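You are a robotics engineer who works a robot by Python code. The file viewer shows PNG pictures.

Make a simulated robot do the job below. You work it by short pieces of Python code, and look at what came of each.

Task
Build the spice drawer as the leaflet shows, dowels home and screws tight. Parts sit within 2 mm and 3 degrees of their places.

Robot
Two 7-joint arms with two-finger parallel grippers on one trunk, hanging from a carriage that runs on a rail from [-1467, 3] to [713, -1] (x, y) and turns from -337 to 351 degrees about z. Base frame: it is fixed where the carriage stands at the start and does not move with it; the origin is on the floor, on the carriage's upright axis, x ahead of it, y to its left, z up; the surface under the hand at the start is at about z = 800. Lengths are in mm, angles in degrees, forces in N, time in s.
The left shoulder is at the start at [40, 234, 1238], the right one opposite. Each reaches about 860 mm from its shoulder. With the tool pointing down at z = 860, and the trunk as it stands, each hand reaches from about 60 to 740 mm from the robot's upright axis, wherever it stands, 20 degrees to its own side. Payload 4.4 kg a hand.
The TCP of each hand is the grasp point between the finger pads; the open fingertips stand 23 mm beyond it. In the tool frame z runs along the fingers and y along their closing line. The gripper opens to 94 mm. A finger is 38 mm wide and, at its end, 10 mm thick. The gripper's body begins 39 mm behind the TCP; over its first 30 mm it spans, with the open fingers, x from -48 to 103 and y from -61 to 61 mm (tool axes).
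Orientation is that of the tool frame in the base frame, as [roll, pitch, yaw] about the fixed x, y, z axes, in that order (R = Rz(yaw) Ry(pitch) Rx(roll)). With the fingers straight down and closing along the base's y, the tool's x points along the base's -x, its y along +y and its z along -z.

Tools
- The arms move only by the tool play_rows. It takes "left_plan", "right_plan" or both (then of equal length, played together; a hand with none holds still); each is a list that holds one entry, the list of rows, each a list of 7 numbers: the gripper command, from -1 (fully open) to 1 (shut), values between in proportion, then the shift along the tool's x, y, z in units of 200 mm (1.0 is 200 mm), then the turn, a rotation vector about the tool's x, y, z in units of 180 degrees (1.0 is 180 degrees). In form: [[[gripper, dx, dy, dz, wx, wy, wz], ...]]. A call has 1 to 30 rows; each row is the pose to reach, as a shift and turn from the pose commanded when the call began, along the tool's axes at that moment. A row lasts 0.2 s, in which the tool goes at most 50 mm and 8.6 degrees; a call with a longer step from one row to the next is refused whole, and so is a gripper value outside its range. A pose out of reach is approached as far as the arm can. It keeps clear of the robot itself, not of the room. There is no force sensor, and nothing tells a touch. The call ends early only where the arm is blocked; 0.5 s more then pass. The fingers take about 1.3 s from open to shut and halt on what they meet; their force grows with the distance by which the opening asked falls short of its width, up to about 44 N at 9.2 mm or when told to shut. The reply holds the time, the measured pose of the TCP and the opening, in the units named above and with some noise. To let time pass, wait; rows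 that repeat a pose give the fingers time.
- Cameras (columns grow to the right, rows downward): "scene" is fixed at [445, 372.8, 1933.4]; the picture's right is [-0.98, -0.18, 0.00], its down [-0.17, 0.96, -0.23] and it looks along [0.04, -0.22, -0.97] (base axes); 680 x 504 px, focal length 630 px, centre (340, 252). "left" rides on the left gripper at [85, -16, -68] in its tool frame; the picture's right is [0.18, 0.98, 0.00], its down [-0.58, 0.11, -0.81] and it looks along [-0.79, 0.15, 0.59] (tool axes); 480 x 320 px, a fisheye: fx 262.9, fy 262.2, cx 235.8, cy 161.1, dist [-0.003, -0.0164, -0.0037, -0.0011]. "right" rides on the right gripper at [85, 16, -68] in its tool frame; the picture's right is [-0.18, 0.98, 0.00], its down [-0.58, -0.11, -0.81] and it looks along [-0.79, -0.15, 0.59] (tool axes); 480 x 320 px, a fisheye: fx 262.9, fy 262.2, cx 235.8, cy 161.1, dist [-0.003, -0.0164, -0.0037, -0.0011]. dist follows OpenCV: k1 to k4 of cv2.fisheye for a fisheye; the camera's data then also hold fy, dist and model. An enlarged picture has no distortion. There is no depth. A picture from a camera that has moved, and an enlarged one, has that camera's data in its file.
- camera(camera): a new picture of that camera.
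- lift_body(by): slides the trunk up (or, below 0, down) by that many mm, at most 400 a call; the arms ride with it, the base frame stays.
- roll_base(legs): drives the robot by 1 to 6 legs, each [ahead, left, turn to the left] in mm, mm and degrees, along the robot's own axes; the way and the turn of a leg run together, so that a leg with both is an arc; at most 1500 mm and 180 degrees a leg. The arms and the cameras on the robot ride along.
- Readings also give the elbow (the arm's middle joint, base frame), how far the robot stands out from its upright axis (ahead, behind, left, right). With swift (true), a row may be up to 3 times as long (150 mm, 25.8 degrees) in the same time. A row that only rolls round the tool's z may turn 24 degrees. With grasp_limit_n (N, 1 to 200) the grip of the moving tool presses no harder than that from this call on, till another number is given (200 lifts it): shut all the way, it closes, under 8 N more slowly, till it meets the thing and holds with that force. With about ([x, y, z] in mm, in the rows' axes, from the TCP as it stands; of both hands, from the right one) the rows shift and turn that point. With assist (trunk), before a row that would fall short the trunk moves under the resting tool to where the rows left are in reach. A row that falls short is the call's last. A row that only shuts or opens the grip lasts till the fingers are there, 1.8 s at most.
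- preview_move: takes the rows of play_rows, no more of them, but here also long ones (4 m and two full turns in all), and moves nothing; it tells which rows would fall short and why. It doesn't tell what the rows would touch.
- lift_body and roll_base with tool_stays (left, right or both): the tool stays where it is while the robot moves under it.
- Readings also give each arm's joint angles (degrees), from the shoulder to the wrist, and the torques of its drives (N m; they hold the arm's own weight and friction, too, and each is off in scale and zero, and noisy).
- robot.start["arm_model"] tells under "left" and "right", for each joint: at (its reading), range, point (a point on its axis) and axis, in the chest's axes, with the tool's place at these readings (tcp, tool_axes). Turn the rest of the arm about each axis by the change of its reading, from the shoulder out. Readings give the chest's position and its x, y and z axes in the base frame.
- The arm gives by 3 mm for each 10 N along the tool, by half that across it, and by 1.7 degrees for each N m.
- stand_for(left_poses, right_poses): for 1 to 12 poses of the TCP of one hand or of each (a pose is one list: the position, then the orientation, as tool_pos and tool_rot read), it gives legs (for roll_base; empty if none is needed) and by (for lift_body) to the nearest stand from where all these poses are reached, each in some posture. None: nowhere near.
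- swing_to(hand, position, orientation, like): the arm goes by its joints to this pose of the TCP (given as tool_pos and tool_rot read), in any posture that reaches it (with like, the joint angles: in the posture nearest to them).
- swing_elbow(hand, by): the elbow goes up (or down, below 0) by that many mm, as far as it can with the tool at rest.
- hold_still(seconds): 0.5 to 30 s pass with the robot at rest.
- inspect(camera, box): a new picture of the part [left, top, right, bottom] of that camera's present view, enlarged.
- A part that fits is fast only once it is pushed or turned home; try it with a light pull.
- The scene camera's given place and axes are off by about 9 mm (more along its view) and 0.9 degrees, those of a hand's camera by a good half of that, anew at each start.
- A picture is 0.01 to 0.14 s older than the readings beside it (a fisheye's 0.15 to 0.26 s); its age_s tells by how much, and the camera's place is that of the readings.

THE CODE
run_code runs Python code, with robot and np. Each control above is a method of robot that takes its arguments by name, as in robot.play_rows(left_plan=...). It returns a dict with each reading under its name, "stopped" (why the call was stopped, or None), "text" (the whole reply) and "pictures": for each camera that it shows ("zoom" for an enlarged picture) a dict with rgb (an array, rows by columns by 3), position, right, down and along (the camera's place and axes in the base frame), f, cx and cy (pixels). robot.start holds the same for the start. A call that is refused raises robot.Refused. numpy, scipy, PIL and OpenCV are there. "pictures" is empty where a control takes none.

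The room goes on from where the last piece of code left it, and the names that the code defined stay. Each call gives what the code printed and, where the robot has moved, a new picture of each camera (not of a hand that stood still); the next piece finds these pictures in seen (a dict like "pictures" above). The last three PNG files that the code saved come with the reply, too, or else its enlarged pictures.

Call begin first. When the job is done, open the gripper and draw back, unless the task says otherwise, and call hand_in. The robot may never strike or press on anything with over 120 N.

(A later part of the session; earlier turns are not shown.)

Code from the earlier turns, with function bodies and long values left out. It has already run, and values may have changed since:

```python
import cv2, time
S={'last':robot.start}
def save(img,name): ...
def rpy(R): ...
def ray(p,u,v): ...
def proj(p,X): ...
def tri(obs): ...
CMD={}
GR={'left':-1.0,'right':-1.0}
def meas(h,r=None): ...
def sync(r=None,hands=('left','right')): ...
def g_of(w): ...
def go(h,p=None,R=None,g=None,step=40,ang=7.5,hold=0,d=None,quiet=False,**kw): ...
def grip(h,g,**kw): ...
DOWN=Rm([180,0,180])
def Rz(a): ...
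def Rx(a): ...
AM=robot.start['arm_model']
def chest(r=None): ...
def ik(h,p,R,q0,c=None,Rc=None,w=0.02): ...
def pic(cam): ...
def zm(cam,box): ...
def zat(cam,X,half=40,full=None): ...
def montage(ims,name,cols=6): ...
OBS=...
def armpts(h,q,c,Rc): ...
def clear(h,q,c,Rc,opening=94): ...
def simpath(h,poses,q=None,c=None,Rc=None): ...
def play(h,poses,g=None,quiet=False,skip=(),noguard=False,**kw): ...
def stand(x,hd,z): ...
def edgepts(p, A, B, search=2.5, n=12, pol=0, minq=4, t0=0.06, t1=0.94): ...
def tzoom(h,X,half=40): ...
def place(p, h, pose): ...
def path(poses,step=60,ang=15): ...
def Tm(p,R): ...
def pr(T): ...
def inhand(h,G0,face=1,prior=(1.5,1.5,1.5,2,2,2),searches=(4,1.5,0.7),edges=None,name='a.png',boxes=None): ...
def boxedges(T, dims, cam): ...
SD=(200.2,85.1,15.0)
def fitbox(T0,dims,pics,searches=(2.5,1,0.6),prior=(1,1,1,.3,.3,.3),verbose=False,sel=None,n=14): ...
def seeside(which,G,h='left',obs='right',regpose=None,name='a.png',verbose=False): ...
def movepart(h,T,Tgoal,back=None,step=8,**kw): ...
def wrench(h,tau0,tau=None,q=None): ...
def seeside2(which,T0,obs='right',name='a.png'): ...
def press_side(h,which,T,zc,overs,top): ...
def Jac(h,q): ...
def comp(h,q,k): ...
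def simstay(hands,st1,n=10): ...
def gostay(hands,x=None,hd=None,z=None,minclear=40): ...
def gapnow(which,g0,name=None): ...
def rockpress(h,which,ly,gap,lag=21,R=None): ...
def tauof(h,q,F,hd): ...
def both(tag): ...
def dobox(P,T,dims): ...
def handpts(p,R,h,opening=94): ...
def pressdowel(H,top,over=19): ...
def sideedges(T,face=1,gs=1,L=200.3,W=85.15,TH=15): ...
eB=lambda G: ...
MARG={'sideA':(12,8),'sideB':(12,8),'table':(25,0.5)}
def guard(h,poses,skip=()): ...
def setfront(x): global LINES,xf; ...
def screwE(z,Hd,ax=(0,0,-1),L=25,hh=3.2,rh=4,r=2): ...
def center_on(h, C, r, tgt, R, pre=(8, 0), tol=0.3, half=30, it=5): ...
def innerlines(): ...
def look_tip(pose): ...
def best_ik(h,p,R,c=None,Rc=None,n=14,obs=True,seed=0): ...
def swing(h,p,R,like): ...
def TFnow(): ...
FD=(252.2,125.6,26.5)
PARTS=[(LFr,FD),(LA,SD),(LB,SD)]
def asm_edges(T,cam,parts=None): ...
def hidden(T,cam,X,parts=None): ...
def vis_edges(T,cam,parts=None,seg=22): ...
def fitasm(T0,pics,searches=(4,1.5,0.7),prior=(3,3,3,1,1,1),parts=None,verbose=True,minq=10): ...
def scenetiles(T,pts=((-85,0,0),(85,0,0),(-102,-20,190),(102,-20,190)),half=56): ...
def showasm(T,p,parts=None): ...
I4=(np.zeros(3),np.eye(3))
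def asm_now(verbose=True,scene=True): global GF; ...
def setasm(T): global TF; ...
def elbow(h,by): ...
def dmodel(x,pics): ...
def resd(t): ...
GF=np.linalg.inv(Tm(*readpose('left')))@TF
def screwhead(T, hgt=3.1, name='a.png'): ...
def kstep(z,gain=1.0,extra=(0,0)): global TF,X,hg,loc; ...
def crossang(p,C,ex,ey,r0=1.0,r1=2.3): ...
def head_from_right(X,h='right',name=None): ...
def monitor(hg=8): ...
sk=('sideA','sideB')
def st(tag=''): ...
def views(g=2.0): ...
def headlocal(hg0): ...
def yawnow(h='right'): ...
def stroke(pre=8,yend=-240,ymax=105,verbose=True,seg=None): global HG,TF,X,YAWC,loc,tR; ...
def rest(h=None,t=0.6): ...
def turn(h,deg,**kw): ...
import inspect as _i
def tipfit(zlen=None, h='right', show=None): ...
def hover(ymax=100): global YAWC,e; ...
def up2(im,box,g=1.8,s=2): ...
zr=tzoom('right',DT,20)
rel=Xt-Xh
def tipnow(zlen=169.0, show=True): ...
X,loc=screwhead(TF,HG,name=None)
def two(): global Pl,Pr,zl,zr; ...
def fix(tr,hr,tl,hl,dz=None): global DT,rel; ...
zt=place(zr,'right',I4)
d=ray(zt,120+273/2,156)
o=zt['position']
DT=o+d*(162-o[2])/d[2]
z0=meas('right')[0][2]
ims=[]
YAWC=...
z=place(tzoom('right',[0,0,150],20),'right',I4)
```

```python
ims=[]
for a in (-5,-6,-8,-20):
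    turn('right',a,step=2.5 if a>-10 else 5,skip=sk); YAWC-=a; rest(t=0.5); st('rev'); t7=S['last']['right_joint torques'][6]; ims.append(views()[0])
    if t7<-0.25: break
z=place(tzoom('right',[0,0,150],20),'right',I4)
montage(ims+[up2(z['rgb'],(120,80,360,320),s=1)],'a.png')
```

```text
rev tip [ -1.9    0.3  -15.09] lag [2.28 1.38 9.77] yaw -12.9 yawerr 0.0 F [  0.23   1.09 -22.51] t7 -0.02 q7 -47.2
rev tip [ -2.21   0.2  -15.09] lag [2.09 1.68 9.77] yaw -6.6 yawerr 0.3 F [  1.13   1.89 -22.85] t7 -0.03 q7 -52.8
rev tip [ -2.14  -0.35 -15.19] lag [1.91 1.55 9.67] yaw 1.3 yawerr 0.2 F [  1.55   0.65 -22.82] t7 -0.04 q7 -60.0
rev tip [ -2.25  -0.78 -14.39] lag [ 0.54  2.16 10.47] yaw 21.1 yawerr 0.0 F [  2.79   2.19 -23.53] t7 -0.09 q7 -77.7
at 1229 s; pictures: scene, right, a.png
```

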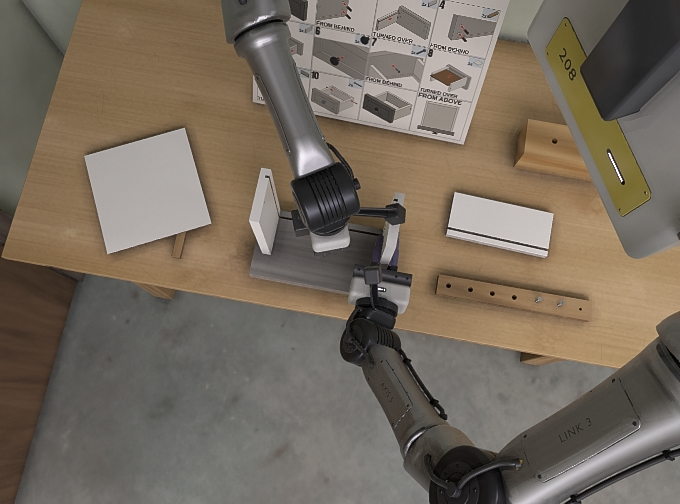

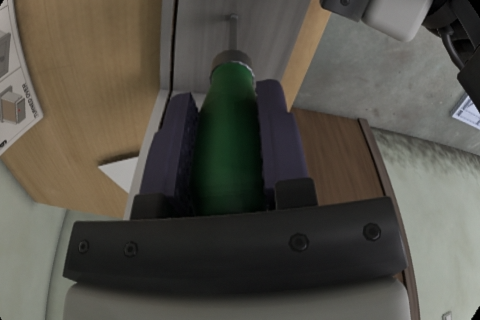

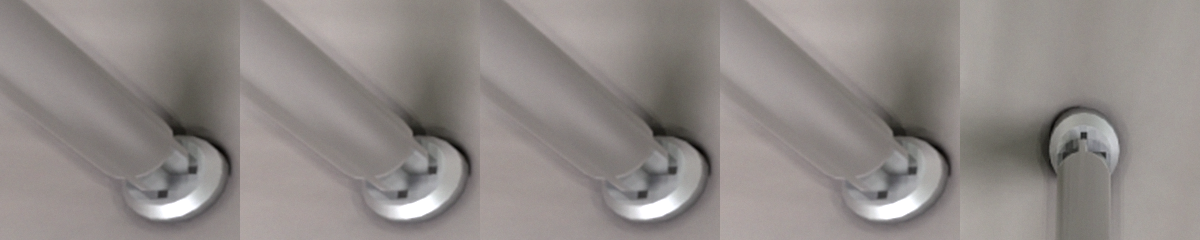

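```python
z=place(tzoom('right',[0,0,150],20),'right',I4); d=ray(z,120+(1084-960),80+150); o=z['position']
p,R=meas('right'); ztip=(p[2]-(X[2]-2.5)); C=o+d*(ztip-2.5-o[2])/d[2]; DT=np.array([C[0],C[1],ztip]); print('DT',DT)
go('right',d=[0,0,25],step=5,quiet=True,skip=sk); rest(t=0.5)
go('right',d=[0,0,190],step=25,quiet=True,skip=sk); rest(t=0.5)
print(S['last']['text']); print(SD,FD,PARTS); print(GF); print(OBS.keys(),MARG)
```

```text
DT [ -3.17  -0.57 155.22]
time: 1233.0
left_tool_pos: [398.6, 118.8, 914.1]
left_tool_rot: [-176.8, -79.9, -93.7]
left_opening: 14.8
left_joint angles: [50.1, 20.6, -119.4, 77.2, -2.5, 45.5, -144.7]
left_joint torques: [15.16, -1.03, 5.35, 2.87, 0.61, 1.16, -0.16]
left_elbow: [251.6, 445.4, 1183.7]
right_tool_pos: [501.1, 118.4, 1205.0]
right_tool_rot: [-179.8, 0.0, -159.0]
right_opening: 26.9
right_joint angles: [87.7, 29.0, -98.4, 126.6, -97.3, 83.8, -74.3]
right_joint torques: [16.12, 0.3, 6.89, 0.07, -0.27, 0.05, -0.07]
right_elbow: [668.1, -161.9, 1405.2]
trunk travel left (down, up): [-562.0, 208.0]
robot x, y, heading: [146.7, 1.3, 28.5]
stands out: [450.0, 94.0, 424.0, 456.0]
chest position: [147.1, -0.7, 1426.5]
chest axes: [[0.8777, 0.4792, 0.0], [-0.4792, 0.8777, 0.0], [0.0, 0.0, 1.0]]
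(200.2, 85.1, 15.0) (252.2, 125.6, 26.5) [(array([[  1.  ,   0.  ,   0.  ,   0.  ],
       [  0.  ,   1.  ,   0.  ,   0.  ],
       [  0.  ,   0.  ,   1.  , -13.25],
       [  0.  ,   0.  ,   0.  ,   1.  ]]), (252.2, 125.6, 26.5)), (array([[  0.  ,  -0.  ,  -1.  , 102.65],
       [  0.  ,  -1.  ,   0.  , -20.3 ],
       [ -1.  ,   0.  ,   0.  , 100.  ],
       [  0.  ,   0.  ,   0.  ,   1.  ]]), (200.2, 85.1, 15.0)), (array([[   0.  ,    0.  ,    1.  , -102.65],
       [   0.  ,    1.  ,   -0.  ,  -20.3 ],
       [  -1.  ,    0.  ,    0.  ,  100.  ],
       [   0.  ,    0.  ,    0.  ,    1.  ]]), (200.2, 85.1, 15.0))]
[[  -0.01   -0.15    0.99  -69.66]
 [  -1.     -0.     -0.01 -101.4 ]
 [   0.     -0.99   -0.15   11.58]
 [   0.      0.      0.      1.  ]]
dict_keys(['wall', 'leaflet', 'cab', 'table', 'drivers', 'sideA', 'sideB']) {'sideA': (12, 8), 'sideB': (12, 8), 'table': (25, 0.5)}
at 1233 s; pictures: scene, right, 3919_zoom.png
```

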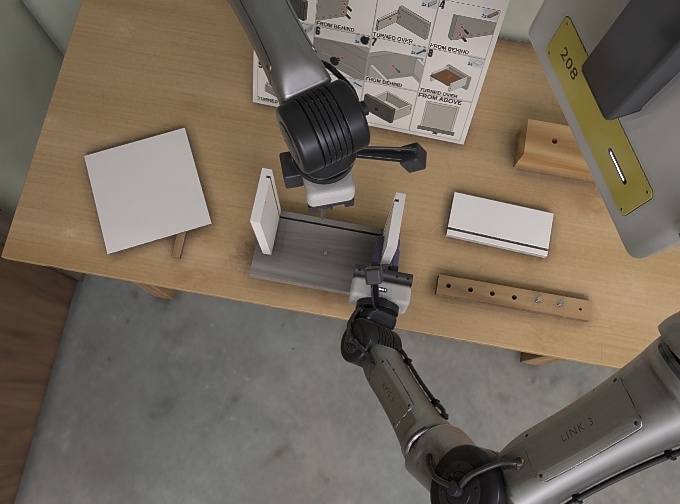

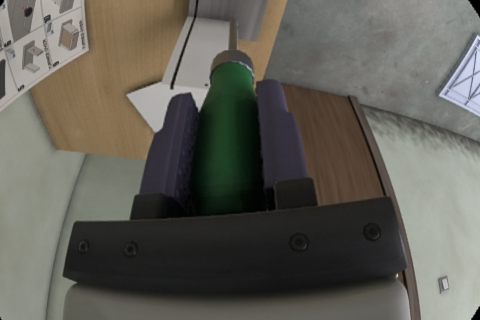

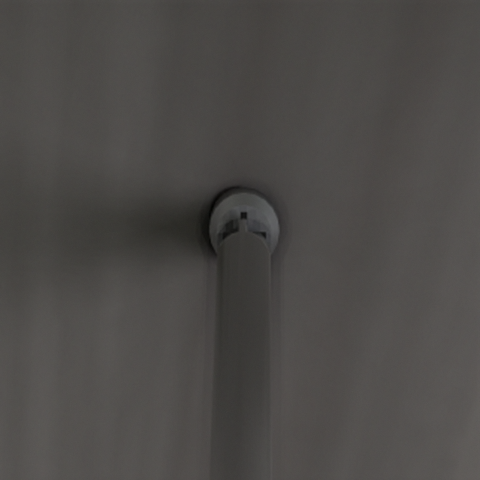

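```python
go('right',[760,-30,1215],Rz(-30)@DOWN,step=40); rest(t=0.5)
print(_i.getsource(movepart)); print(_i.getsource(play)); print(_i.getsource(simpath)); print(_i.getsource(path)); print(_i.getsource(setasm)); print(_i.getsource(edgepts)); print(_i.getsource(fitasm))
print([ (j['range']) for j in robot.start['arm_model']['left']['joints']] if 'joints' in robot.start['arm_model']['left'] else robot.start['arm_model']['left'])
```

```text
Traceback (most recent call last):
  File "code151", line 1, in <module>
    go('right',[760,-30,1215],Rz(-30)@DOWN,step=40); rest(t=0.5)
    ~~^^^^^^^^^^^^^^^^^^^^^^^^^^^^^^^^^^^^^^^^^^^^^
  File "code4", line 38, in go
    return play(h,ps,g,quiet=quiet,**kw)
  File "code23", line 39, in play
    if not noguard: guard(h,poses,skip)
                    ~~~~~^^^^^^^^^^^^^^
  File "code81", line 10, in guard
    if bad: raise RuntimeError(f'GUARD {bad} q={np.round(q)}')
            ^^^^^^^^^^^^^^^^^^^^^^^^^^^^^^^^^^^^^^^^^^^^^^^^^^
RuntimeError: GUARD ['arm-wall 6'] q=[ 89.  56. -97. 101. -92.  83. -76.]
at 1233 s; pictures: none, as the robot has not moved
```

```python
LOAD={'left':None,'right':None}
def boxpts(T,dims,step=25):
    g=[np.linspace(-d/2,d/2,max(2,int(np.ceil(d/step))+1)) for d in dims]; P=np.array(np.meshgrid(*g)).reshape(3,-1).T
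    return P@T[:3,:3].T+T[:3,3]
def asmpts(): 
    return np.vstack([boxpts(L,d) for L,d in PARTS]+[boxpts(Tm(np.array([0,0,-30.5]),np.eye(3)),(32,32,26),16)])
def xform(T,P): return P@T[:3,:3].T+T[:3,3]
LOAD['left']=xform(GF,asmpts()); LOAD['right']=np.array([DT*t for t in np.linspace(0.2,1,8)])
def body(h,q,c,Rc):
    P,r,p,R=armpts(h,q,c,Rc); Ph,rh=handpts(p,R,h,94*(1-GR[h])/2); L=None if LOAD[h] is None else LOAD[h]@R.T+p
    return np.vstack([P,Ph]),np.r_[np.broadcast_to(r,len(P)),np.broadcast_to(rh,len(Ph))],L
from scipy.spatial.distance import cdist
def fullcheck(h,poses,st=None,q=None,qo=None):
    c,Rc=chest() if st is None else stand(*st); o='left' if h=='right' else 'right'
    q=np.array(S['last'][h+'_joint angles'] if q is None else q,float); qo=np.array(S['last'][o+'_joint angles'] if qo is None else qo,float); Po,ro,Lo=body(o,qo,c,Rc)
    W={}; rg=np.array(AM[h]['range']); em=0; mg=1e9
    def put(k,v): W[k]=min(W.get(k,1e9),round(float(v)))
    for p,R in poses:
        q,e=ik(h,p,R,q,c,Rc); em=max(em,e); mg=min(mg,np.minimum(q-rg[:,0],rg[:,1]-q).min()); P,r,L=body(h,q,c,Rc)
        for k,v in clear(h,q,c,Rc,94*(1-GR[h])/2).items(): put('arm-'+k,v[0]); put('hand-'+k,v[1])
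        far=np.linalg.norm(P-c,axis=1)>300
        put('other',(cdist(P[far],Po)-r[far,None]-ro).min())
        if Lo is not None: put('otherload',(cdist(P,Lo)-r[:,None]).min())
        if L is not None:
            for k,f in OBS.items(): put('load-'+k,f(L).min())
            put('load-other',(cdist(L,Po)-ro).min())
            if Lo is not None: put('load-load',cdist(L,Lo).min())
            Pa,ra,_,_=armpts(h,q,c,Rc); put('load-own',(cdist(L,Pa)-ra).min())
            d=L-c; put('load-trunk',np.hypot(np.maximum(np.hypot(d[:,0],d[:,1])-150,0),np.maximum(-d[:,2]-300,0)).min())
    return dict(err=round(em,1),marg=round(mg),q=np.round(q),**{k:v for k,v in W.items() if v<70})
p0,R0=CMD['right']
for tgt,yw in (((720,150,1230),21),((700,100,1250),-20),((650,200,1300),21),((760,120,1150),21),((600,-20,1300),0)):
    print(tgt,fullcheck('right',path([(p0,R0),(np.array(tgt,float),Rz(yw)@DOWN)])))
```

```text
(720, 150, 1230) {'err': np.float64(0.0), 'marg': 17, 'q': array([  90.,   31.,  -96.,   89.,  -90.,   84., -114.]), 'load-sideA': 16, 'load-load': 15}
(700, 100, 1250) {'err': np.float64(0.0), 'marg': 17, 'q': array([ 92.,  39., -95., 101., -89.,  86., -70.]), 'load-sideA': 26, 'load-load': 27}
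(650, 200, 1300) {'err': np.float64(0.0), 'marg': 17, 'q': array([  96.,   24.,  -92.,   93.,  -85.,   90., -103.]), 'load-sideA': 58, 'load-load': 58}
(760, 120, 1150) {'err': np.float64(0.0), 'marg': 17, 'q': array([  84.,   33.,  -99.,   82.,  -93.,   77., -122.]), 'load-sideA': 0, 'load-load': 7}
(600, -20, 1300) {'err': np.float64(0.0), 'marg': 12, 'q': array([ 98.,  58., -93., 131., -84.,  90., -79.]), 'arm-wall': -7, 'load-sideA': 67, 'load-load': 67}
at 1233 s; pictures: none, as the robot has not moved
```

```python
go('right',[500,118,1270],step=30,quiet=True) if fullcheck('right',path([(p0,R0),(np.array([500,118,1270.]),R0)])).get('arm-wall',99)>30 else None
go('right',[780,130,1300],Rz(-20)@DOWN,step=40); rest(t=0.5)
for k in ('sideA','sideB'): OBS.pop(k,None)
GFi=np.linalg.inv(GF)
def asmpose(p,R): return pr(Tm(np.array(p,float),R)@GFi)
RUP=Rx(90)   # open end to -y
p0,R0=CMD['left']; T0=Tm(p0,R0)@GF; print(T0[:3,3],rpy(T0[:3,:3]))
for sgn in (1,-1):
    W=[(p0,R0),(p0+[0,0,120],R0),asmpose([500,160,980],Rx(45)),asmpose([500,170,960],RUP)]+[asmpose([500,90+80*np.cos(np.radians(a)),960],Rz(sgn*a)@RUP) for a in (45,90,135,180)]+[asmpose([500,47,864],Rz(180)@RUP)]
    for n in (4,6,len(W)): print(sgn,n,fullcheck('left',path(W[:n])))
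# table edge
zs=[zm('scene',[u-30,v-30,u+30,v+30]) for u,v in [np.round(proj(seen['scene'],np.array([x,212,800.2]))).astype(int).tolist() for x in (200,620,760,900)]]
for z,x in zip(zs,(200,620,760,900)):
    ob=edgepts(z,[x-35,212,800.2],[x+35,212,800.2],search=10,n=6,minq=3); print(x,[np.round((o+d*(800.2-o[2])/d[2])[1],1) for o,d in ob])
```

```text
right t=1236.1 pos=[ 778.6  131.4 1300. ] rot=[-179.8   -0.1  160.2] open=26.9 err=[-1.4  1.4  0. ] rerr=[-0.15  0.16  0.2 ] q=[ 95.  32. -92.  79. -86.  91. -84.] 
[496.8  119.57 843.41] [ 1.29  0.83 -0.17]
1 4 {'err': np.float64(14.0), 'marg': 1, 'q': array([  87.,  -19., -146.,  106.,   68.,  -48., -163.]), 'load-table': 0}
1 6 {'err': np.float64(14.0), 'marg': 1, 'q': array([  63.,  -22., -114.,   54.,   84.,  -71., -127.]), 'load-table': 0}
1 9 {'err': np.float64(14.0), 'marg': 1, 'q': array([  53.,   -9., -104.,   44.,   75.,  -55.,  -59.]), 'hand-table': 39, 'load-table': 0}
-1 4 {'err': np.float64(14.0), 'marg': 1, 'q': array([  87.,  -19., -146.,  106.,   68.,  -48., -163.]), 'load-table': 0}
-1 6 {'err': np.float64(218.5), 'marg': 1, 'q': array([ 108.,  -22., -146.,  115.,   -2.,  -19., -171.]), 'load-table': 0, 'load-trunk': 39}
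-1 9 {'err': np.float64(230.7), 'marg': 1, 'q': array([  58.,  -11., -120.,   45.,  -90.,   48., -171.]), 'hand-table': 40, 'load-leaflet': 27, 'load-table': 0, 'load-trunk': 27}
200 [np.float64(221.3), np.float64(221.3), np.float64(221.3), np.float64(221.3), np.float64(221.3), np.float64(221.3)]
620 [np.float64(221.5), np.float64(221.7), np.float64(221.6), np.float64(221.5), np.float64(221.6), np.float64(221.6)]
760 [np.float64(221.7), np.float64(221.6), np.float64(221.6), np.float64(221.7), np.float64(221.6), np.float64(221.7)]
900 [np.float64(221.8), np.float64(221.6), np.float64(221.7), np.float64(221.7), np.float64(221.7), np.float64(221.7)]
at 1237 s; pictures: scene, right, 3929_zoom.png, 3930_zoom.png, 3931_zoom.png
```

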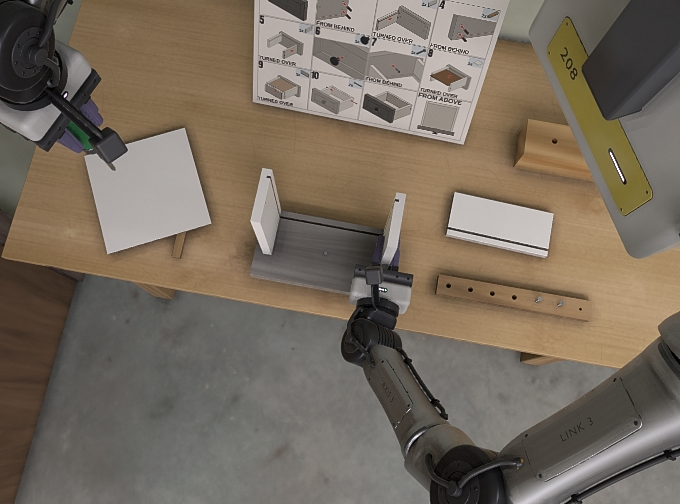

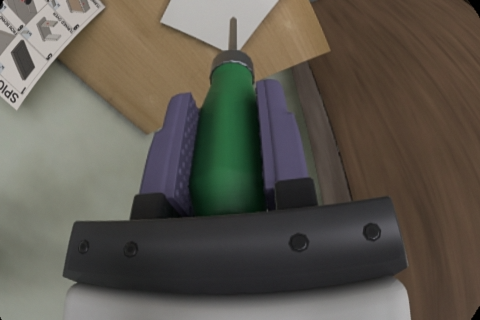

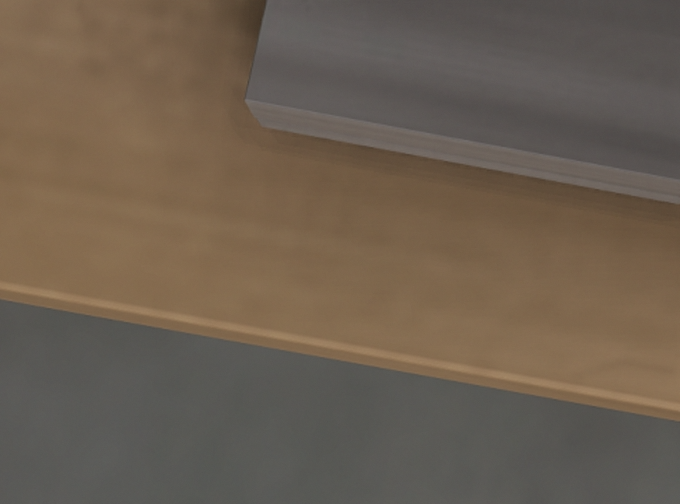

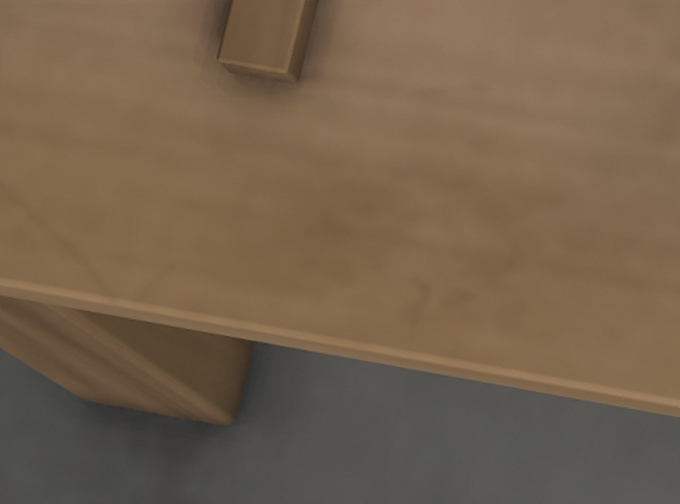

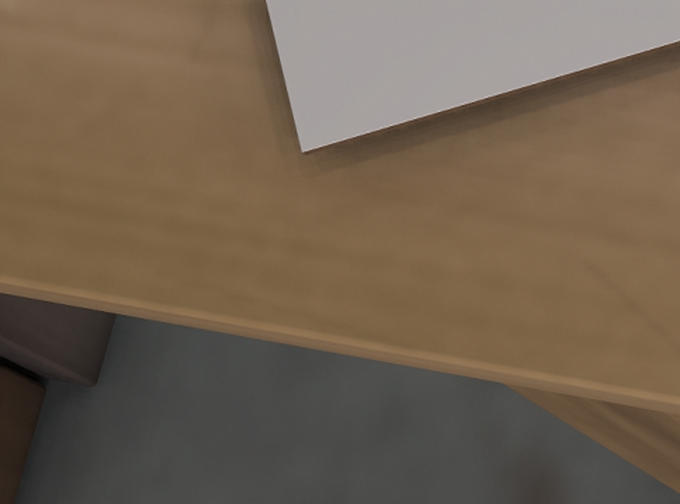

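```python
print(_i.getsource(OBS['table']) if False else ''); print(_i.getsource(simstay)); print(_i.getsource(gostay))
def dtable(P):
    lo=np.array([-270,-391,765.]);hi=np.array([1095,218,800.2]); d=np.maximum(lo-P,P-hi); return np.linalg.norm(np.maximum(d,0),axis=-1)+np.minimum(d.max(-1),0)
print(OBS['table'](np.array([[500,230,790.],[500,230,700.],[500,100,810.]])),dtable(np.array([[500,230,790.],[500,230,700.],[500,100,810.]])))
ql=np.array(S['last']['left_joint angles'])
res=[]
for x in (147,60,-20,-100):
  for hd in (28.5,15,0):
    for z in (1426,1340,1500):
        c,Rc=stand(x,hd,z); q=ql.copy(); ok=True
        for t in np.linspace(0,1,6):
            c_,Rc_=stand(147+(x-147)*t,28.5+(hd-28.5)*t,1426+(z-1426)*t); q,e=ik('left',p0,R0,q,c_,Rc_); ok&=e<1
        if not ok: continue
        W=[(p0,R0),(p0+[0,0,110],R0),asmpose([510,130,970],Rz(20)@Rx(45)),asmpose([510,130,960],Rz(60)@RUP)]+[asmpose([510,90+80*np.cos(np.radians(a)),950],Rz(a)@RUP) for a in (100,140,180)]+[asmpose([510,53,864],Rz(180)@RUP)]
        qe,e,m,j,w=simpath('left',path(W),q,c,Rc); res.append((round(m),round(e,1),x,hd,z,round(j),np.round(qe)))
for r in sorted(res,key=lambda r:-r[0])[:10]: print(r)
```

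```text
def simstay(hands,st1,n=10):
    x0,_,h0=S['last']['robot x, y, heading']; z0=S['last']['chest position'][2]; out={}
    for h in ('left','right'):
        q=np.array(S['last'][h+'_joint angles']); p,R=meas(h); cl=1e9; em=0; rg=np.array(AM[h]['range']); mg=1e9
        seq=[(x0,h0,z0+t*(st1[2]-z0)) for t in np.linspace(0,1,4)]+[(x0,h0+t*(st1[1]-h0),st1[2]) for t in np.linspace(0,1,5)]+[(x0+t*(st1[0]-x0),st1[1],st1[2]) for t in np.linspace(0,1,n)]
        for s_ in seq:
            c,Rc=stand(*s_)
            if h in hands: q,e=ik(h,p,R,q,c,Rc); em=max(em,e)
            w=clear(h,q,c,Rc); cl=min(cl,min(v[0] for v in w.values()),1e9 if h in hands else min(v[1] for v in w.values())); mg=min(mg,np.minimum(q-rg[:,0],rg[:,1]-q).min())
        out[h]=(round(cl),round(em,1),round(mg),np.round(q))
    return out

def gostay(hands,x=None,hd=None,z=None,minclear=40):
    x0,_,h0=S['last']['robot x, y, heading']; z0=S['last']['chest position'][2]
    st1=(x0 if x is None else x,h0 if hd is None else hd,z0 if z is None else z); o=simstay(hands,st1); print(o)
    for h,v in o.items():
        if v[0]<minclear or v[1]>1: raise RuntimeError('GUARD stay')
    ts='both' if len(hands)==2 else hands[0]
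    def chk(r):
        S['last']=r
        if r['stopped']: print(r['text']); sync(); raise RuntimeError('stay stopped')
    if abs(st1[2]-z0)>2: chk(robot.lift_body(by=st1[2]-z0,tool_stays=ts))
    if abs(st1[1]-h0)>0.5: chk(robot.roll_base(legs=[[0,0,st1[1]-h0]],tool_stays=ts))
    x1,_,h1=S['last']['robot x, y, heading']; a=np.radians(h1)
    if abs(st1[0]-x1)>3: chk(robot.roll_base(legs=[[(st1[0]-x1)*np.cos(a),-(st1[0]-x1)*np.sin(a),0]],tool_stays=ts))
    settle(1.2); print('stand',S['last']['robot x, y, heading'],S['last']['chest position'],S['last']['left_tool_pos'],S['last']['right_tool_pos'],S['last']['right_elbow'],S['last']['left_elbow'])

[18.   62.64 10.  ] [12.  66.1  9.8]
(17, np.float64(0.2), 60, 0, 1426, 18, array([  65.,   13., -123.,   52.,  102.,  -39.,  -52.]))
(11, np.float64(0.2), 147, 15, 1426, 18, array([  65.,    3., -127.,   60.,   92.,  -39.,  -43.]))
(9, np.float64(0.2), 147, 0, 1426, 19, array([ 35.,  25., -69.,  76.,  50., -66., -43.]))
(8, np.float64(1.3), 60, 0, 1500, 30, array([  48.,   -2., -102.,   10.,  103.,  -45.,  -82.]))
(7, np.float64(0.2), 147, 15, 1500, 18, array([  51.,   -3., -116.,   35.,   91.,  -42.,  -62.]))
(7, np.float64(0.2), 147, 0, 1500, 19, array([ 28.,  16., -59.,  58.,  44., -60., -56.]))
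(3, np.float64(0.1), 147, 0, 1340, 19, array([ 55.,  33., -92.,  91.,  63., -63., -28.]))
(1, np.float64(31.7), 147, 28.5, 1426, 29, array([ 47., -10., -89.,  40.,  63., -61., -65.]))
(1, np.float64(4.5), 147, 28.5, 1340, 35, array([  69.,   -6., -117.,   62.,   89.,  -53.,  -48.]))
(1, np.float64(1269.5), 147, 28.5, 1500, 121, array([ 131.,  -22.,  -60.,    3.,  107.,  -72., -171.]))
at 1237 s; pictures: none, as the robot has not moved
```

```python
_oldtable=OBS['table']
OBS['table']=lambda P: _oldtable(P-np.array([0,6.,0]))
for st_ in ((60,0,1426),(60,10,1426),(100,15,1426),(60,15,1400),(30,20,1400),(0,28,1400)):
    print(st_,simstay(['left','right'],st_),simstay(['left'],st_)['right'])
res=[]
for x in (100,60,20,-20):
  for hd in (25,20,15,10):
    for z in (1426,1380):
      for yy in (130,190):
        c,Rc=stand(x,hd,z); q=ql.copy(); ok=True
        for t in np.linspace(0,1,6):
            c_,Rc_=stand(147+(x-147)*t,28.5+(hd-28.5)*t,1426+(z-1426)*t); q,e=ik('left',p0,R0,q,c_,Rc_); ok&=e<1
        if not ok: continue
        W=[(p0,R0),(p0+[0,0,110],R0),asmpose([510,yy,970],Rz(20)@Rx(45)),asmpose([490,yy,960],Rz(60)@RUP)]+[asmpose([470,yy-40+80*np.cos(np.radians(a)),950],Rz(a)@RUP) for a in (100,140,180)]+[asmpose([480,53,864],Rz(180)@RUP)]
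        qe,e,m,j,w=simpath('left',path(W),q,c,Rc); res.append((round(m),round(e,1),x,hd,z,yy,round(j),np.round(qe)))
for r in sorted(res,key=lambda r:-r[0])[:10]: print(r)
```

```text
(60, 0, 1426) {'left': (97, np.float64(0.1), 8, array([  41.,   41., -105.,   82.,    9.,   42., -155.])), 'right': (108, np.float64(82.6), 1, array([  94.,  -16.,  -97.,   20.,  -81.,   88., -121.]))} (-69, 0, 24, array([ 95.,  32., -92.,  79., -86.,  91., -85.]))
(60, 10, 1426) {'left': (97, np.float64(0.2), 16, array([  47.,   31., -111.,   75.,    5.,   46., -149.])), 'right': (118, np.float64(28.1), 10, array([  94.,  -11.,  -93.,   18.,  -85.,   91., -121.]))} (2, 0, 24, array([ 95.,  32., -92.,  79., -86.,  91., -85.]))
(100, 15, 1426) {'left': (97, np.float64(0.1), 20, array([  47.,   30., -114.,   79.,    3.,   44., -149.])), 'right': (126, np.float64(0.2), 23, array([  94.,    3.,  -92.,   41.,  -86.,   92., -107.]))} (41, 0, 24, array([ 95.,  32., -92.,  79., -86.,  91., -85.]))
(60, 15, 1400) {'left': (97, np.float64(0.2), 21, array([  52.,   28., -114.,   78.,    3.,   45., -145.])), 'right': (126, np.float64(12.7), 5, array([  95.,  -11.,  -94.,    7.,  -85.,   94., -127.]))} (41, 0, 24, array([ 95.,  32., -92.,  79., -86.,  91., -85.]))
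(30, 20, 1400) {'left': (97, np.float64(0.2), 24, array([  54.,   19., -115.,   68.,    3.,   51., -140.])), 'right': (136, np.float64(16.8), 2, array([  95.,   -6.,  -93.,    4.,  -86.,   94., -130.]))} (83, 0, 24, array([ 95.,  32., -92.,  79., -86.,  91., -85.]))
(0, 28, 1400) {'left': (97, np.float64(0.1), 27, array([  55.,    5., -117.,   50.,    1.,   61., -135.])), 'right': (154, np.float64(9.6), 20, array([  96.,   11.,  -94.,   22.,  -85.,   93., -121.]))} (154, 0, 24, array([ 95.,  32., -92.,  79., -86.,  91., -85.]))
(11, np.float64(0.2), 100, 10, 1426, 130, 20, array([  69.,    4., -135.,   61.,  101.,  -34.,  -43.]))
(1, np.float64(10.0), 100, 25, 1426, 130, 38, array([  56.,  -10., -111.,   38.,   87.,  -52.,  -63.]))
(1, np.float64(1.0), 100, 25, 1426, 190, 37, array([  65.,  -17., -144.,   38.,  125.,  -39.,  -68.]))
(1, np.float64(2.2), 100, 25, 1380, 130, 42, array([  68.,   -8., -125.,   53.,   99.,  -47.,  -54.]))
(1, np.float64(0.6), 100, 25, 1380, 190, 43, array([  75.,  -15., -146.,   53.,  126.,  -36.,  -60.]))
(1, np.float64(0.6), 100, 20, 1426, 130, 32, array([  67.,  -10., -140.,   47.,  117.,  -36.,  -59.]))
(1, np.float64(0.2), 100, 20, 1426, 190, 31, array([  68.,  -11., -143.,   47.,  121.,  -35.,  -60.]))
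(1, np.float64(0.2), 100, 20, 1380, 130, 35, array([  77.,   -9., -145.,   59.,  121.,  -33.,  -54.]))
(1, np.float64(0.2), 100, 20, 1380, 190, 32, array([  77.,  -10., -145.,   59.,  121.,  -33.,  -54.]))
(1, np.float64(0.2), 100, 15, 1426, 130, 29, array([  71.,   -5., -143.,   55.,  116.,  -32.,  -53.]))
at 1237 s; pictures: none, as the robot has not moved
```

```python
go('left',d=[0,0,60],step=8); rest('left',t=0.5)
gostay(['left','right'],100,14,None)
TF=asm_now()
z=zat('scene',[500,119,830],half=60); save(z['rgb'],'a.png')
```

```text
left t=1238.5 pos=[399.  119.6 972.6] rot=[175.6 -80.  -86.1] open=14.8 err=[ 3.08  0.69 -2.17] rerr=[-0.06  0.34 -0.39] q=[  56.   25. -120.   90.   -3.   40. -139.] 
left t=1239.1 pos=[398.9 119.3 972.4] rot=[175.3 -80.  -85.9] open=14.8 err=[ 2.98  0.39 -2.37] rerr=[-0.07  0.4  -0.49] q=[  56.   25. -120.   90.   -3.   40. -139.] 
{'left': (151, np.float64(0.0), 25, array([  52.,   36., -113.,   92.,    2.,   37., -144.])), 'right': (124, np.float64(0.2), 23, array([  94.,    1.,  -92.,   39.,  -86.,   92., -108.]))}
stand [99.0, 1.2, 14.4] [99.8, -1.6, 1425.9] [396.1, 120.7, 972.0] [778.6, 133.5, 1299.8] [555.2, -107.2, 1452.0] [266.9, 487.5, 1217.4]
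asm [497.12 121.07 901.01] [0.09 1.07 0.15]
at 1245 s; pictures: scene, right, left, a.png
```

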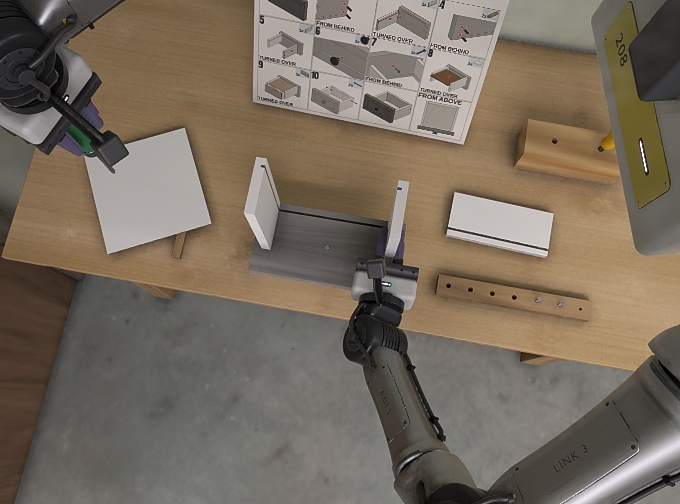

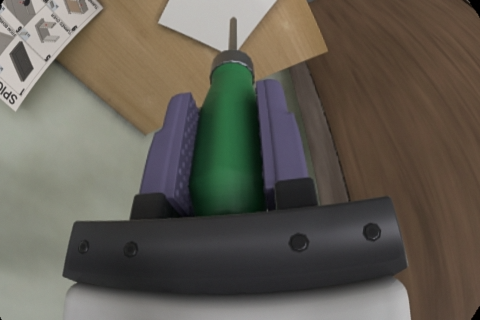

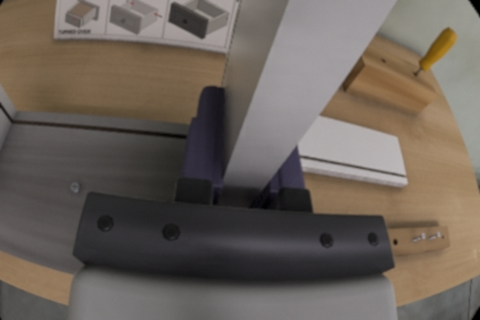

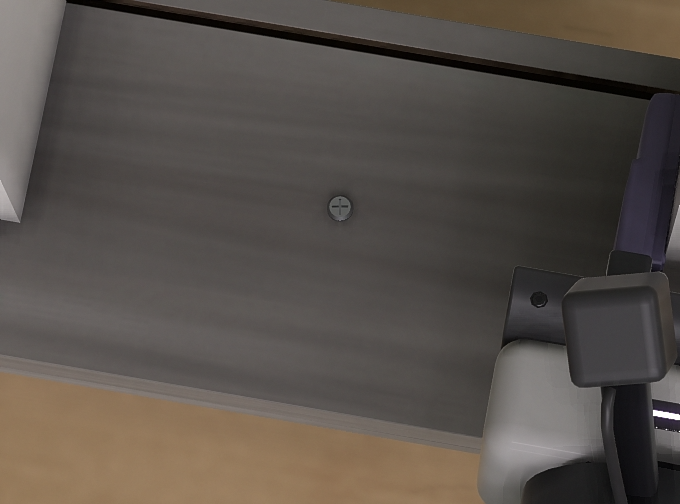

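```python
sync(); GFi=np.linalg.inv(GF); LOAD['left']=xform(GF,asmpts()); p0,R0=CMD['left']
W=[(p0,R0),(p0+[0,0,50],R0),asmpose([510,130,970],Rz(15)@Rx(45)),asmpose([510,130,960],Rz(50)@RUP)]+[asmpose([510,90+80*np.cos(np.radians(a)),950],Rz(a)@RUP) for a in (100,140,180)]+[asmpose([510,53,866],Rz(180)@RUP)]
for n in range(2,len(W)+1): print(n,fullcheck('left',path(W[:n])))
```

```text
2 {'err': np.float64(0.0), 'marg': 28, 'q': array([  57.,   39., -114.,  101.,    1.,   33., -140.]), 'load-table': 56}
3 {'err': np.float64(0.2), 'marg': 10, 'q': array([  85.,   13., -137.,  115.,   16.,  -22., -118.]), 'load-table': 56}
4 {'err': np.float64(0.2), 'marg': 1, 'q': array([  86.,  -19., -144.,   77.,  108.,  -45., -147.]), 'load-table': 56}
5 {'err': np.float64(0.2), 'marg': 1, 'q': array([  75.,  -22., -141.,   45.,  124.,  -54., -128.]), 'load-table': 56}
6 {'err': np.float64(0.2), 'marg': 1, 'q': array([  74.,  -19., -142.,   39.,  131.,  -51.,  -98.]), 'load-table': 56}
7 {'err': np.float64(0.2), 'marg': 1, 'q': array([  83.,  -10., -146.,   62.,  126.,  -33.,  -50.]), 'load-table': 56}
8 {'err': np.float64(0.2), 'marg': 1, 'q': array([  69.,   -7., -144.,   45.,  126.,  -35.,  -63.]), 'hand-table': 41, 'load-table': 3}
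at 1245 s; pictures: none, as the robot has not moved
```

```python
go('left',*W[1],step=15,quiet=True); go('left',*W[2],step=15,ang=4); rest('left',t=0.5)
print(S['last']['left_elbow']); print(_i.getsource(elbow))
elbow('left',100); print(S['last']['left_elbow'],S['last']['left_joint angles'])
for n in range(4,len(W)+1): print(n,fullcheck('left',path(W[2:n])))
```

```text
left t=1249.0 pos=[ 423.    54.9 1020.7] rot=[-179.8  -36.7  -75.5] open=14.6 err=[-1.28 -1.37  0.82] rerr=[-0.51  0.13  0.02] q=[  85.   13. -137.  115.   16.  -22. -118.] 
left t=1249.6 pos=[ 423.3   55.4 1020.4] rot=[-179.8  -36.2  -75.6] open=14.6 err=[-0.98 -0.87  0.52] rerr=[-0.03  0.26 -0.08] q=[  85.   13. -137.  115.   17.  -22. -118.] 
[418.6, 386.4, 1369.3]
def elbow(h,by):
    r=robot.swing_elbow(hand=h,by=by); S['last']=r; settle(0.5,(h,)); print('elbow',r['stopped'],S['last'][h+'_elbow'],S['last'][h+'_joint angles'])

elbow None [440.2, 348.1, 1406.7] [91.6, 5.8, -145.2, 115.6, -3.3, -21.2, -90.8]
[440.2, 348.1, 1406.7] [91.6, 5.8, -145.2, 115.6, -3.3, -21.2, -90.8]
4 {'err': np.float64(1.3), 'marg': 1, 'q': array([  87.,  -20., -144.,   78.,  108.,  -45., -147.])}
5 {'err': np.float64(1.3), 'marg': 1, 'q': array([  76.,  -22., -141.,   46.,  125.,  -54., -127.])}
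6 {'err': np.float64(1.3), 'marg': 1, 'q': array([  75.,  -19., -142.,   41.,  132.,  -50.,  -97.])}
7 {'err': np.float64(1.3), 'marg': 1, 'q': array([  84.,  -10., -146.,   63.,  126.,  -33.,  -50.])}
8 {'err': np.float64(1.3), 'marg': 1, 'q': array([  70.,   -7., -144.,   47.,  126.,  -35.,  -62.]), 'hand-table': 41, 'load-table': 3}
at 1252 s; pictures: scene, left
```

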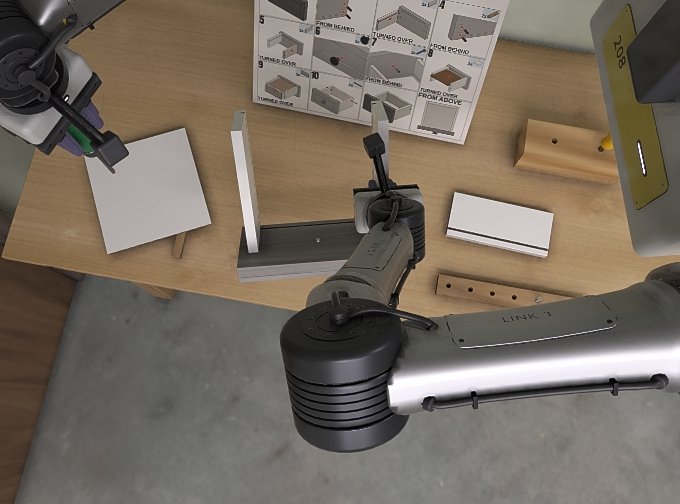

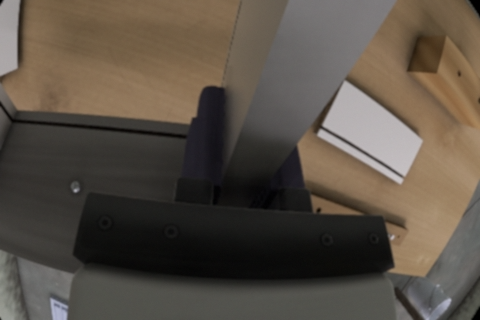

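```python
elbow('left',-150)
for n in range(4,len(W)+1): print(n,fullcheck('left',path(W[2:n])))
```

```text
elbow None [339.9, 450.5, 1257.4] [63.8, 26.8, -109.9, 115.6, 45.5, -38.5, -166.8]
4 {'err': np.float64(0.1), 'marg': 5, 'q': array([  63.,   -2., -108.,   78.,   70.,  -77., -147.])}
5 {'err': np.float64(0.1), 'marg': 5, 'q': array([  59.,  -13.,  -97.,   46.,   75.,  -75., -123.])}
6 {'err': np.float64(0.1), 'marg': 5, 'q': array([ 59., -11., -92.,  41.,  75., -70., -92.])}
7 {'err': np.float64(0.1), 'marg': 5, 'q': array([ 57.,   5., -90.,  63.,  68., -67., -45.])}
8 {'err': np.float64(0.1), 'marg': 5, 'q': array([ 51.,   2., -90.,  47.,  69., -58., -58.]), 'hand-table': 41, 'load-table': 3}
at 1254 s; pictures: scene
```

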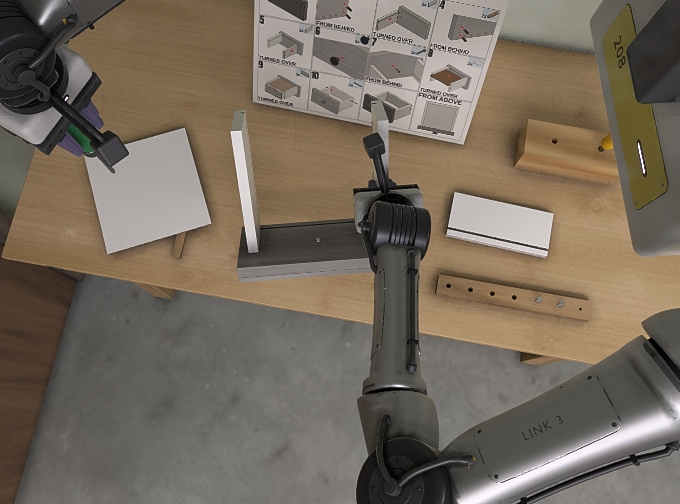

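```python
go('left',*W[3],step=15,ang=4); rest('left',t=0.5)
print(fullcheck('left',path([CMD['left']]+W[4:])))
go('left',*W[4],step=15,ang=4); rest('left',t=0.5)
TF=asm_now(); LOAD['left']=xform(GF,asmpts()); print(GF)
z=zat('scene',xform(TF,np.array([[0,0,-30.]]))[0],half=30); save(z['rgb'],'a.png')
```

```text
left t=1257.7 pos=[498.4   5.2 959.3] rot=[-179.8    8.3  -40.8] open=14.8 err=[ 0.31 -1.79 -1.3 ] rerr=[-0.16 -0.47 -0.25] q=[  65.   -3. -110.   78.   72.  -75. -147.] 
left t=1258.2 pos=[498.2   5.5 959.6] rot=[-179.8    8.9  -40.5] open=14.8 err=[ 0.11 -1.49 -1.  ] rerr=[ 0.24 -0.01  0.05] q=[  65.   -3. -110.   78.   72.  -76. -147.] 
{'err': np.float64(0.1), 'marg': 10, 'q': array([ 53.,   3., -94.,  47.,  72., -57., -57.]), 'hand-table': 41, 'load-table': 3}
left t=1261.5 pos=[597.3 -13.  949.7] rot=[179.9   8.2   9.4] open=14.8 err=[ 0.73 -0.92 -0.9 ] rerr=[-0.02 -0.57 -0.  ] q=[  61.  -13. -100.   47.   78.  -73. -122.] 
left t=1262.1 pos=[597.2 -14.  950.9] rot=[-179.8    8.6    9.4] open=14.8 err=[ 0.63 -1.92  0.3 ] rerr=[ 0.21 -0.13 -0.05] q=[  61.  -13. -100.   46.   78.  -74. -122.] 
asm [509.25  75.72 950.18] [88.52 -0.17 99.52]
[[  -0.01   -0.15    0.99  -68.57]
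 [  -1.     -0.01   -0.01 -101.12]
 [   0.01   -0.99   -0.15   11.62]
 [   0.      0.      0.      1.  ]]
at 1262 s; pictures: scene, left, a.png
```

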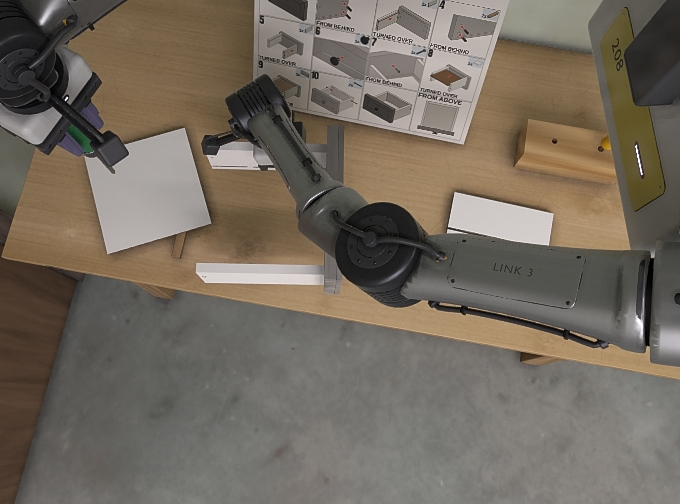

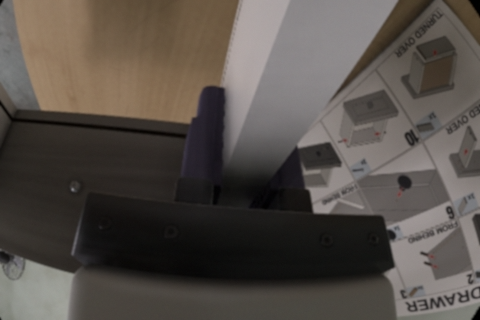

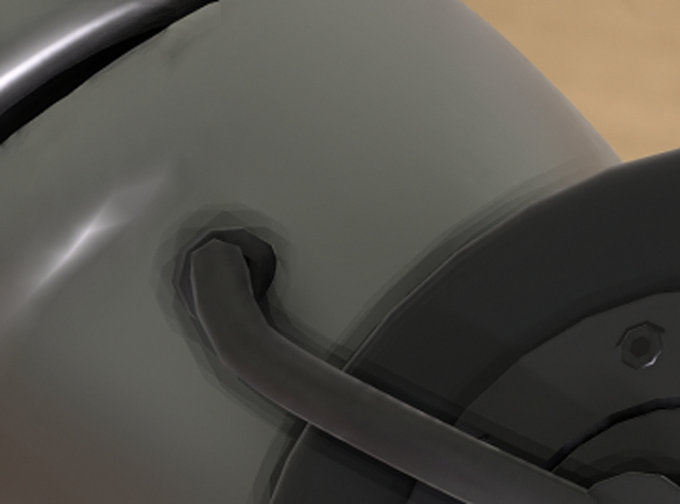

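```python
GFi=np.linalg.inv(GF)
go('left',*asmpose([510,40,945],Rz(140)@RUP),step=15,ang=4,quiet=True); go('left',*asmpose([510,53,900],Rz(180)@RUP),step=15,ang=4); rest('left',t=0.6)
TF=asm_now(); 
Tg=Tm(np.array([510,53,869.]),Rz(180)@RUP); movepart('left',TF,Tg,step=6); TF=asm_now()
z=zat('scene',xform(TF,np.array([[0,0,-30.]]))[0],half=30); save(z['rgb'],'a.png')
print(xform(TF,np.array([[s*102,-62.8,z_] for s in (-1,1) for z_ in (-26,200)])))
```

```text
left t=1268.4 pos=[613.4 121.8 901.4] rot=[-179.7    8.2   89.2] open=14.8 err=[1.75 0.02 0.87] rerr=[ 0.3  -0.17 -0.42] q=[ 57.   6. -94.  56.  72. -62. -52.] 
left t=1269.0 pos=[613.  121.8 901.5] rot=[-179.7    8.4   89.5] open=14.8 err=[1.35 0.02 0.97] rerr=[ 0.1  -0.17 -0.12] q=[ 57.   6. -94.  57.  72. -61. -51.] 
asm [510.14  51.01 901.4 ] [ 88.42  -0.15 179.68]
asm [508.11  53.13 866.74] [ 89.9    0.29 179.56]
[[610.23  26.46 804.41]
 [611.96 252.45 804.79]
 [406.23  28.02 803.38]
 [407.97 254.01 803.76]]
at 1271 s; pictures: scene, left, a.png
```

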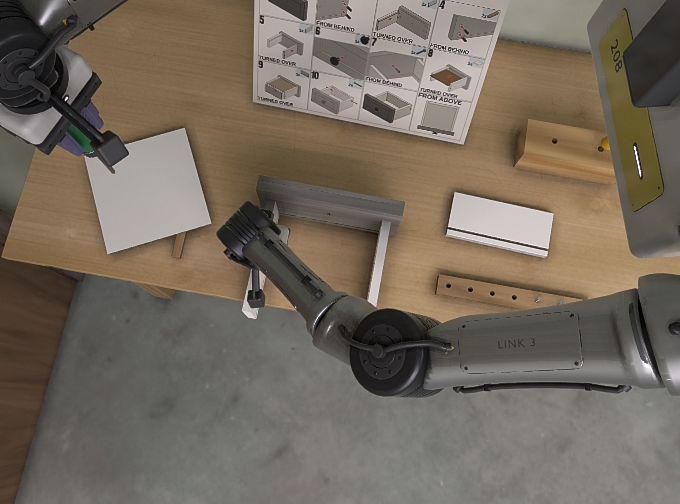

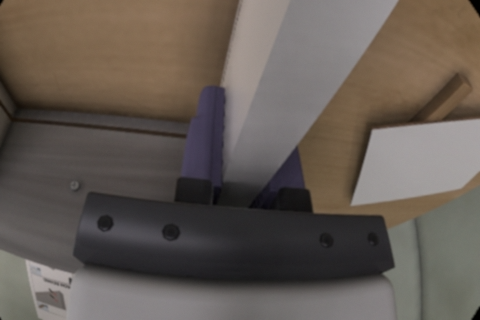

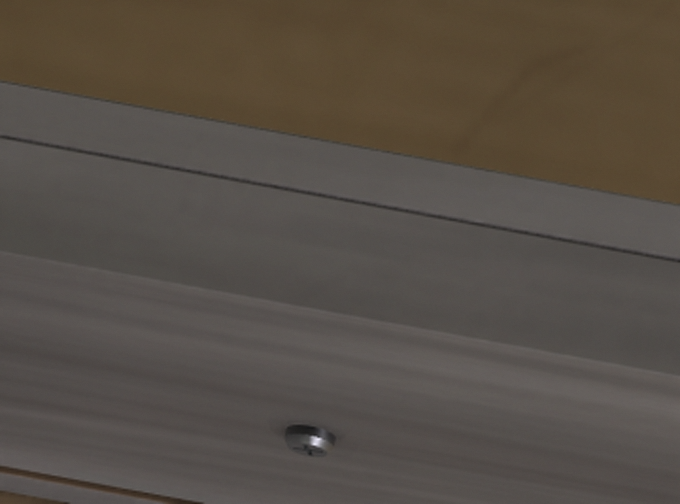

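```python
tL=S['last']['left_joint torques']
go('left',d=[0,0,-6],step=2,quiet=True); rest('left',t=0.6); print(wrench('left',tL)); TF=asm_now()
grip('left',g_of(45)); rest('left',t=0.5)
go('left',d=[0,0,110],step=15); rest('left',t=0.5); LOAD['left']=None
z=zat('left',[850,60,810],half=70); save(z['rgb'],'a.png')
```

```text
left t=1272.8 pos=[611.3 124.2 862.8] rot=[-179.7    9.9   89.4] open=14.8 err=[ 0.18 -0.09  2.37] rerr=[ 0.19 -0.02 -0.53] q=[ 53.   3. -93.  48.  73. -57. -58.] 
(array([ 0.61,  1.04, -7.27]), array([ 0.  , -0.3 ,  0.09]), array([ 0.04, -0.  , -0.04, -0.  ,  0.  ,  0.  ,  0.  ]))
asm [508.56  53.07 863.6 ] [ 89.91   0.01 179.54]
left t=1274.0 pos=[611.4 124.6 861.9] rot=[-179.8    9.9   89.8] open=44.7 err=[0.28 0.31 1.47] rerr=[ 0.18 -0.12 -0.12] q=[ 53.   3. -92.  47.  73. -57. -58.] 
left t=1274.5 pos=[611.4 124.7 862. ] rot=[-179.8    9.9   89.8] open=44.7 err=[0.28 0.41 1.57] rerr=[ 0.18 -0.12 -0.12] q=[ 53.   3. -92.  47.  73. -57. -58.] 
left t=1277.2 pos=[614.2 123.5 971.1] rot=[-179.8    9.9   89.8] open=44.7 err=[ 3.08 -0.79  0.67] rerr=[ 0.18 -0.12 -0.12] q=[ 62.  11. -93.  70.  73. -66. -45.] 
left t=1277.7 pos=[613.9 123.6 971.2] rot=[-179.8    9.9   89.8] open=44.7 err=[ 2.78 -0.69  0.77] rerr=[ 0.18 -0.12 -0.12] q=[ 62.  12. -93.  70.  73. -66. -45.]
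at 1278 s; pictures: scene, left, a.png
```

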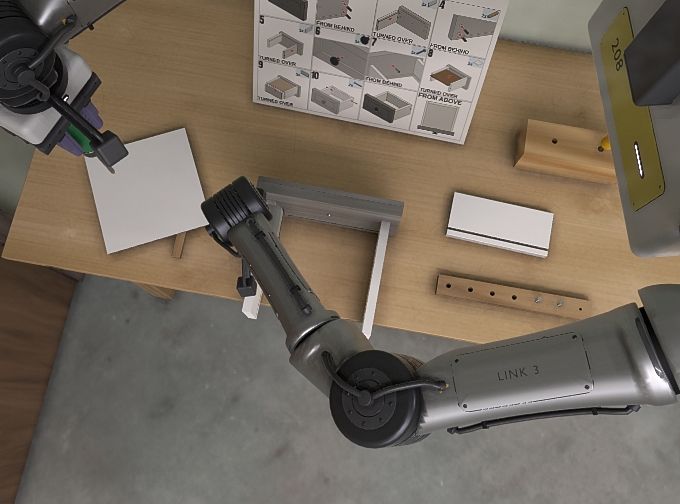

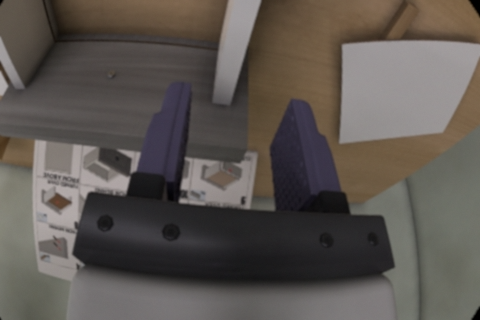

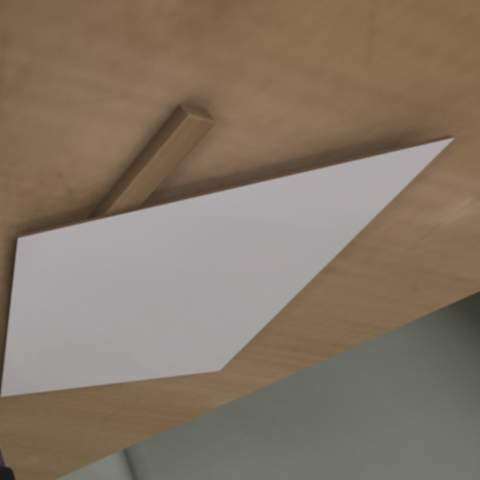

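```python
zl=z
Cs=[(816,-83),(989,8),(896,186),(722,94)]
zs=[zat('scene',[c[0],c[1],815],half=20) for c in Cs]
print([q['rgb'].shape for q in zs])
montage([cv2.resize(q['rgb'],None,fx=.5,fy=.5,interpolation=cv2.INTER_AREA) for q in zs],'a.png',cols=2)
sc=pic('scene'); 
for c,uv in zip(Cs,[(1,396),(221,371),(453,138),(18,237)]):
    u,v=proj(sc,np.array([c[0],c[1],815.])); print(tri([(sc,u,v),(zl,*uv)]))
```

```text
[(504, 680, 3), (504, 680, 3), (504, 680, 3), (504, 680, 3)]
(array([815.23, -82.94, 815.88]), [array([ 0.3, -0.1]), array([ 0.5, -0.1])])
(array([988.15,   8.47, 816.68]), [array([ 0., -0.]), array([ 0.1, -0. ])])
(array([896.84, 185.27, 812.95]), [array([ 0. , -0.2]), array([ 1.2, -0.9])])
(array([722.42,  93.26, 812.67]), [array([ 0.1, -0.1]), array([ 0.4, -0.2])])
at 1278 s; pictures: a.png
```

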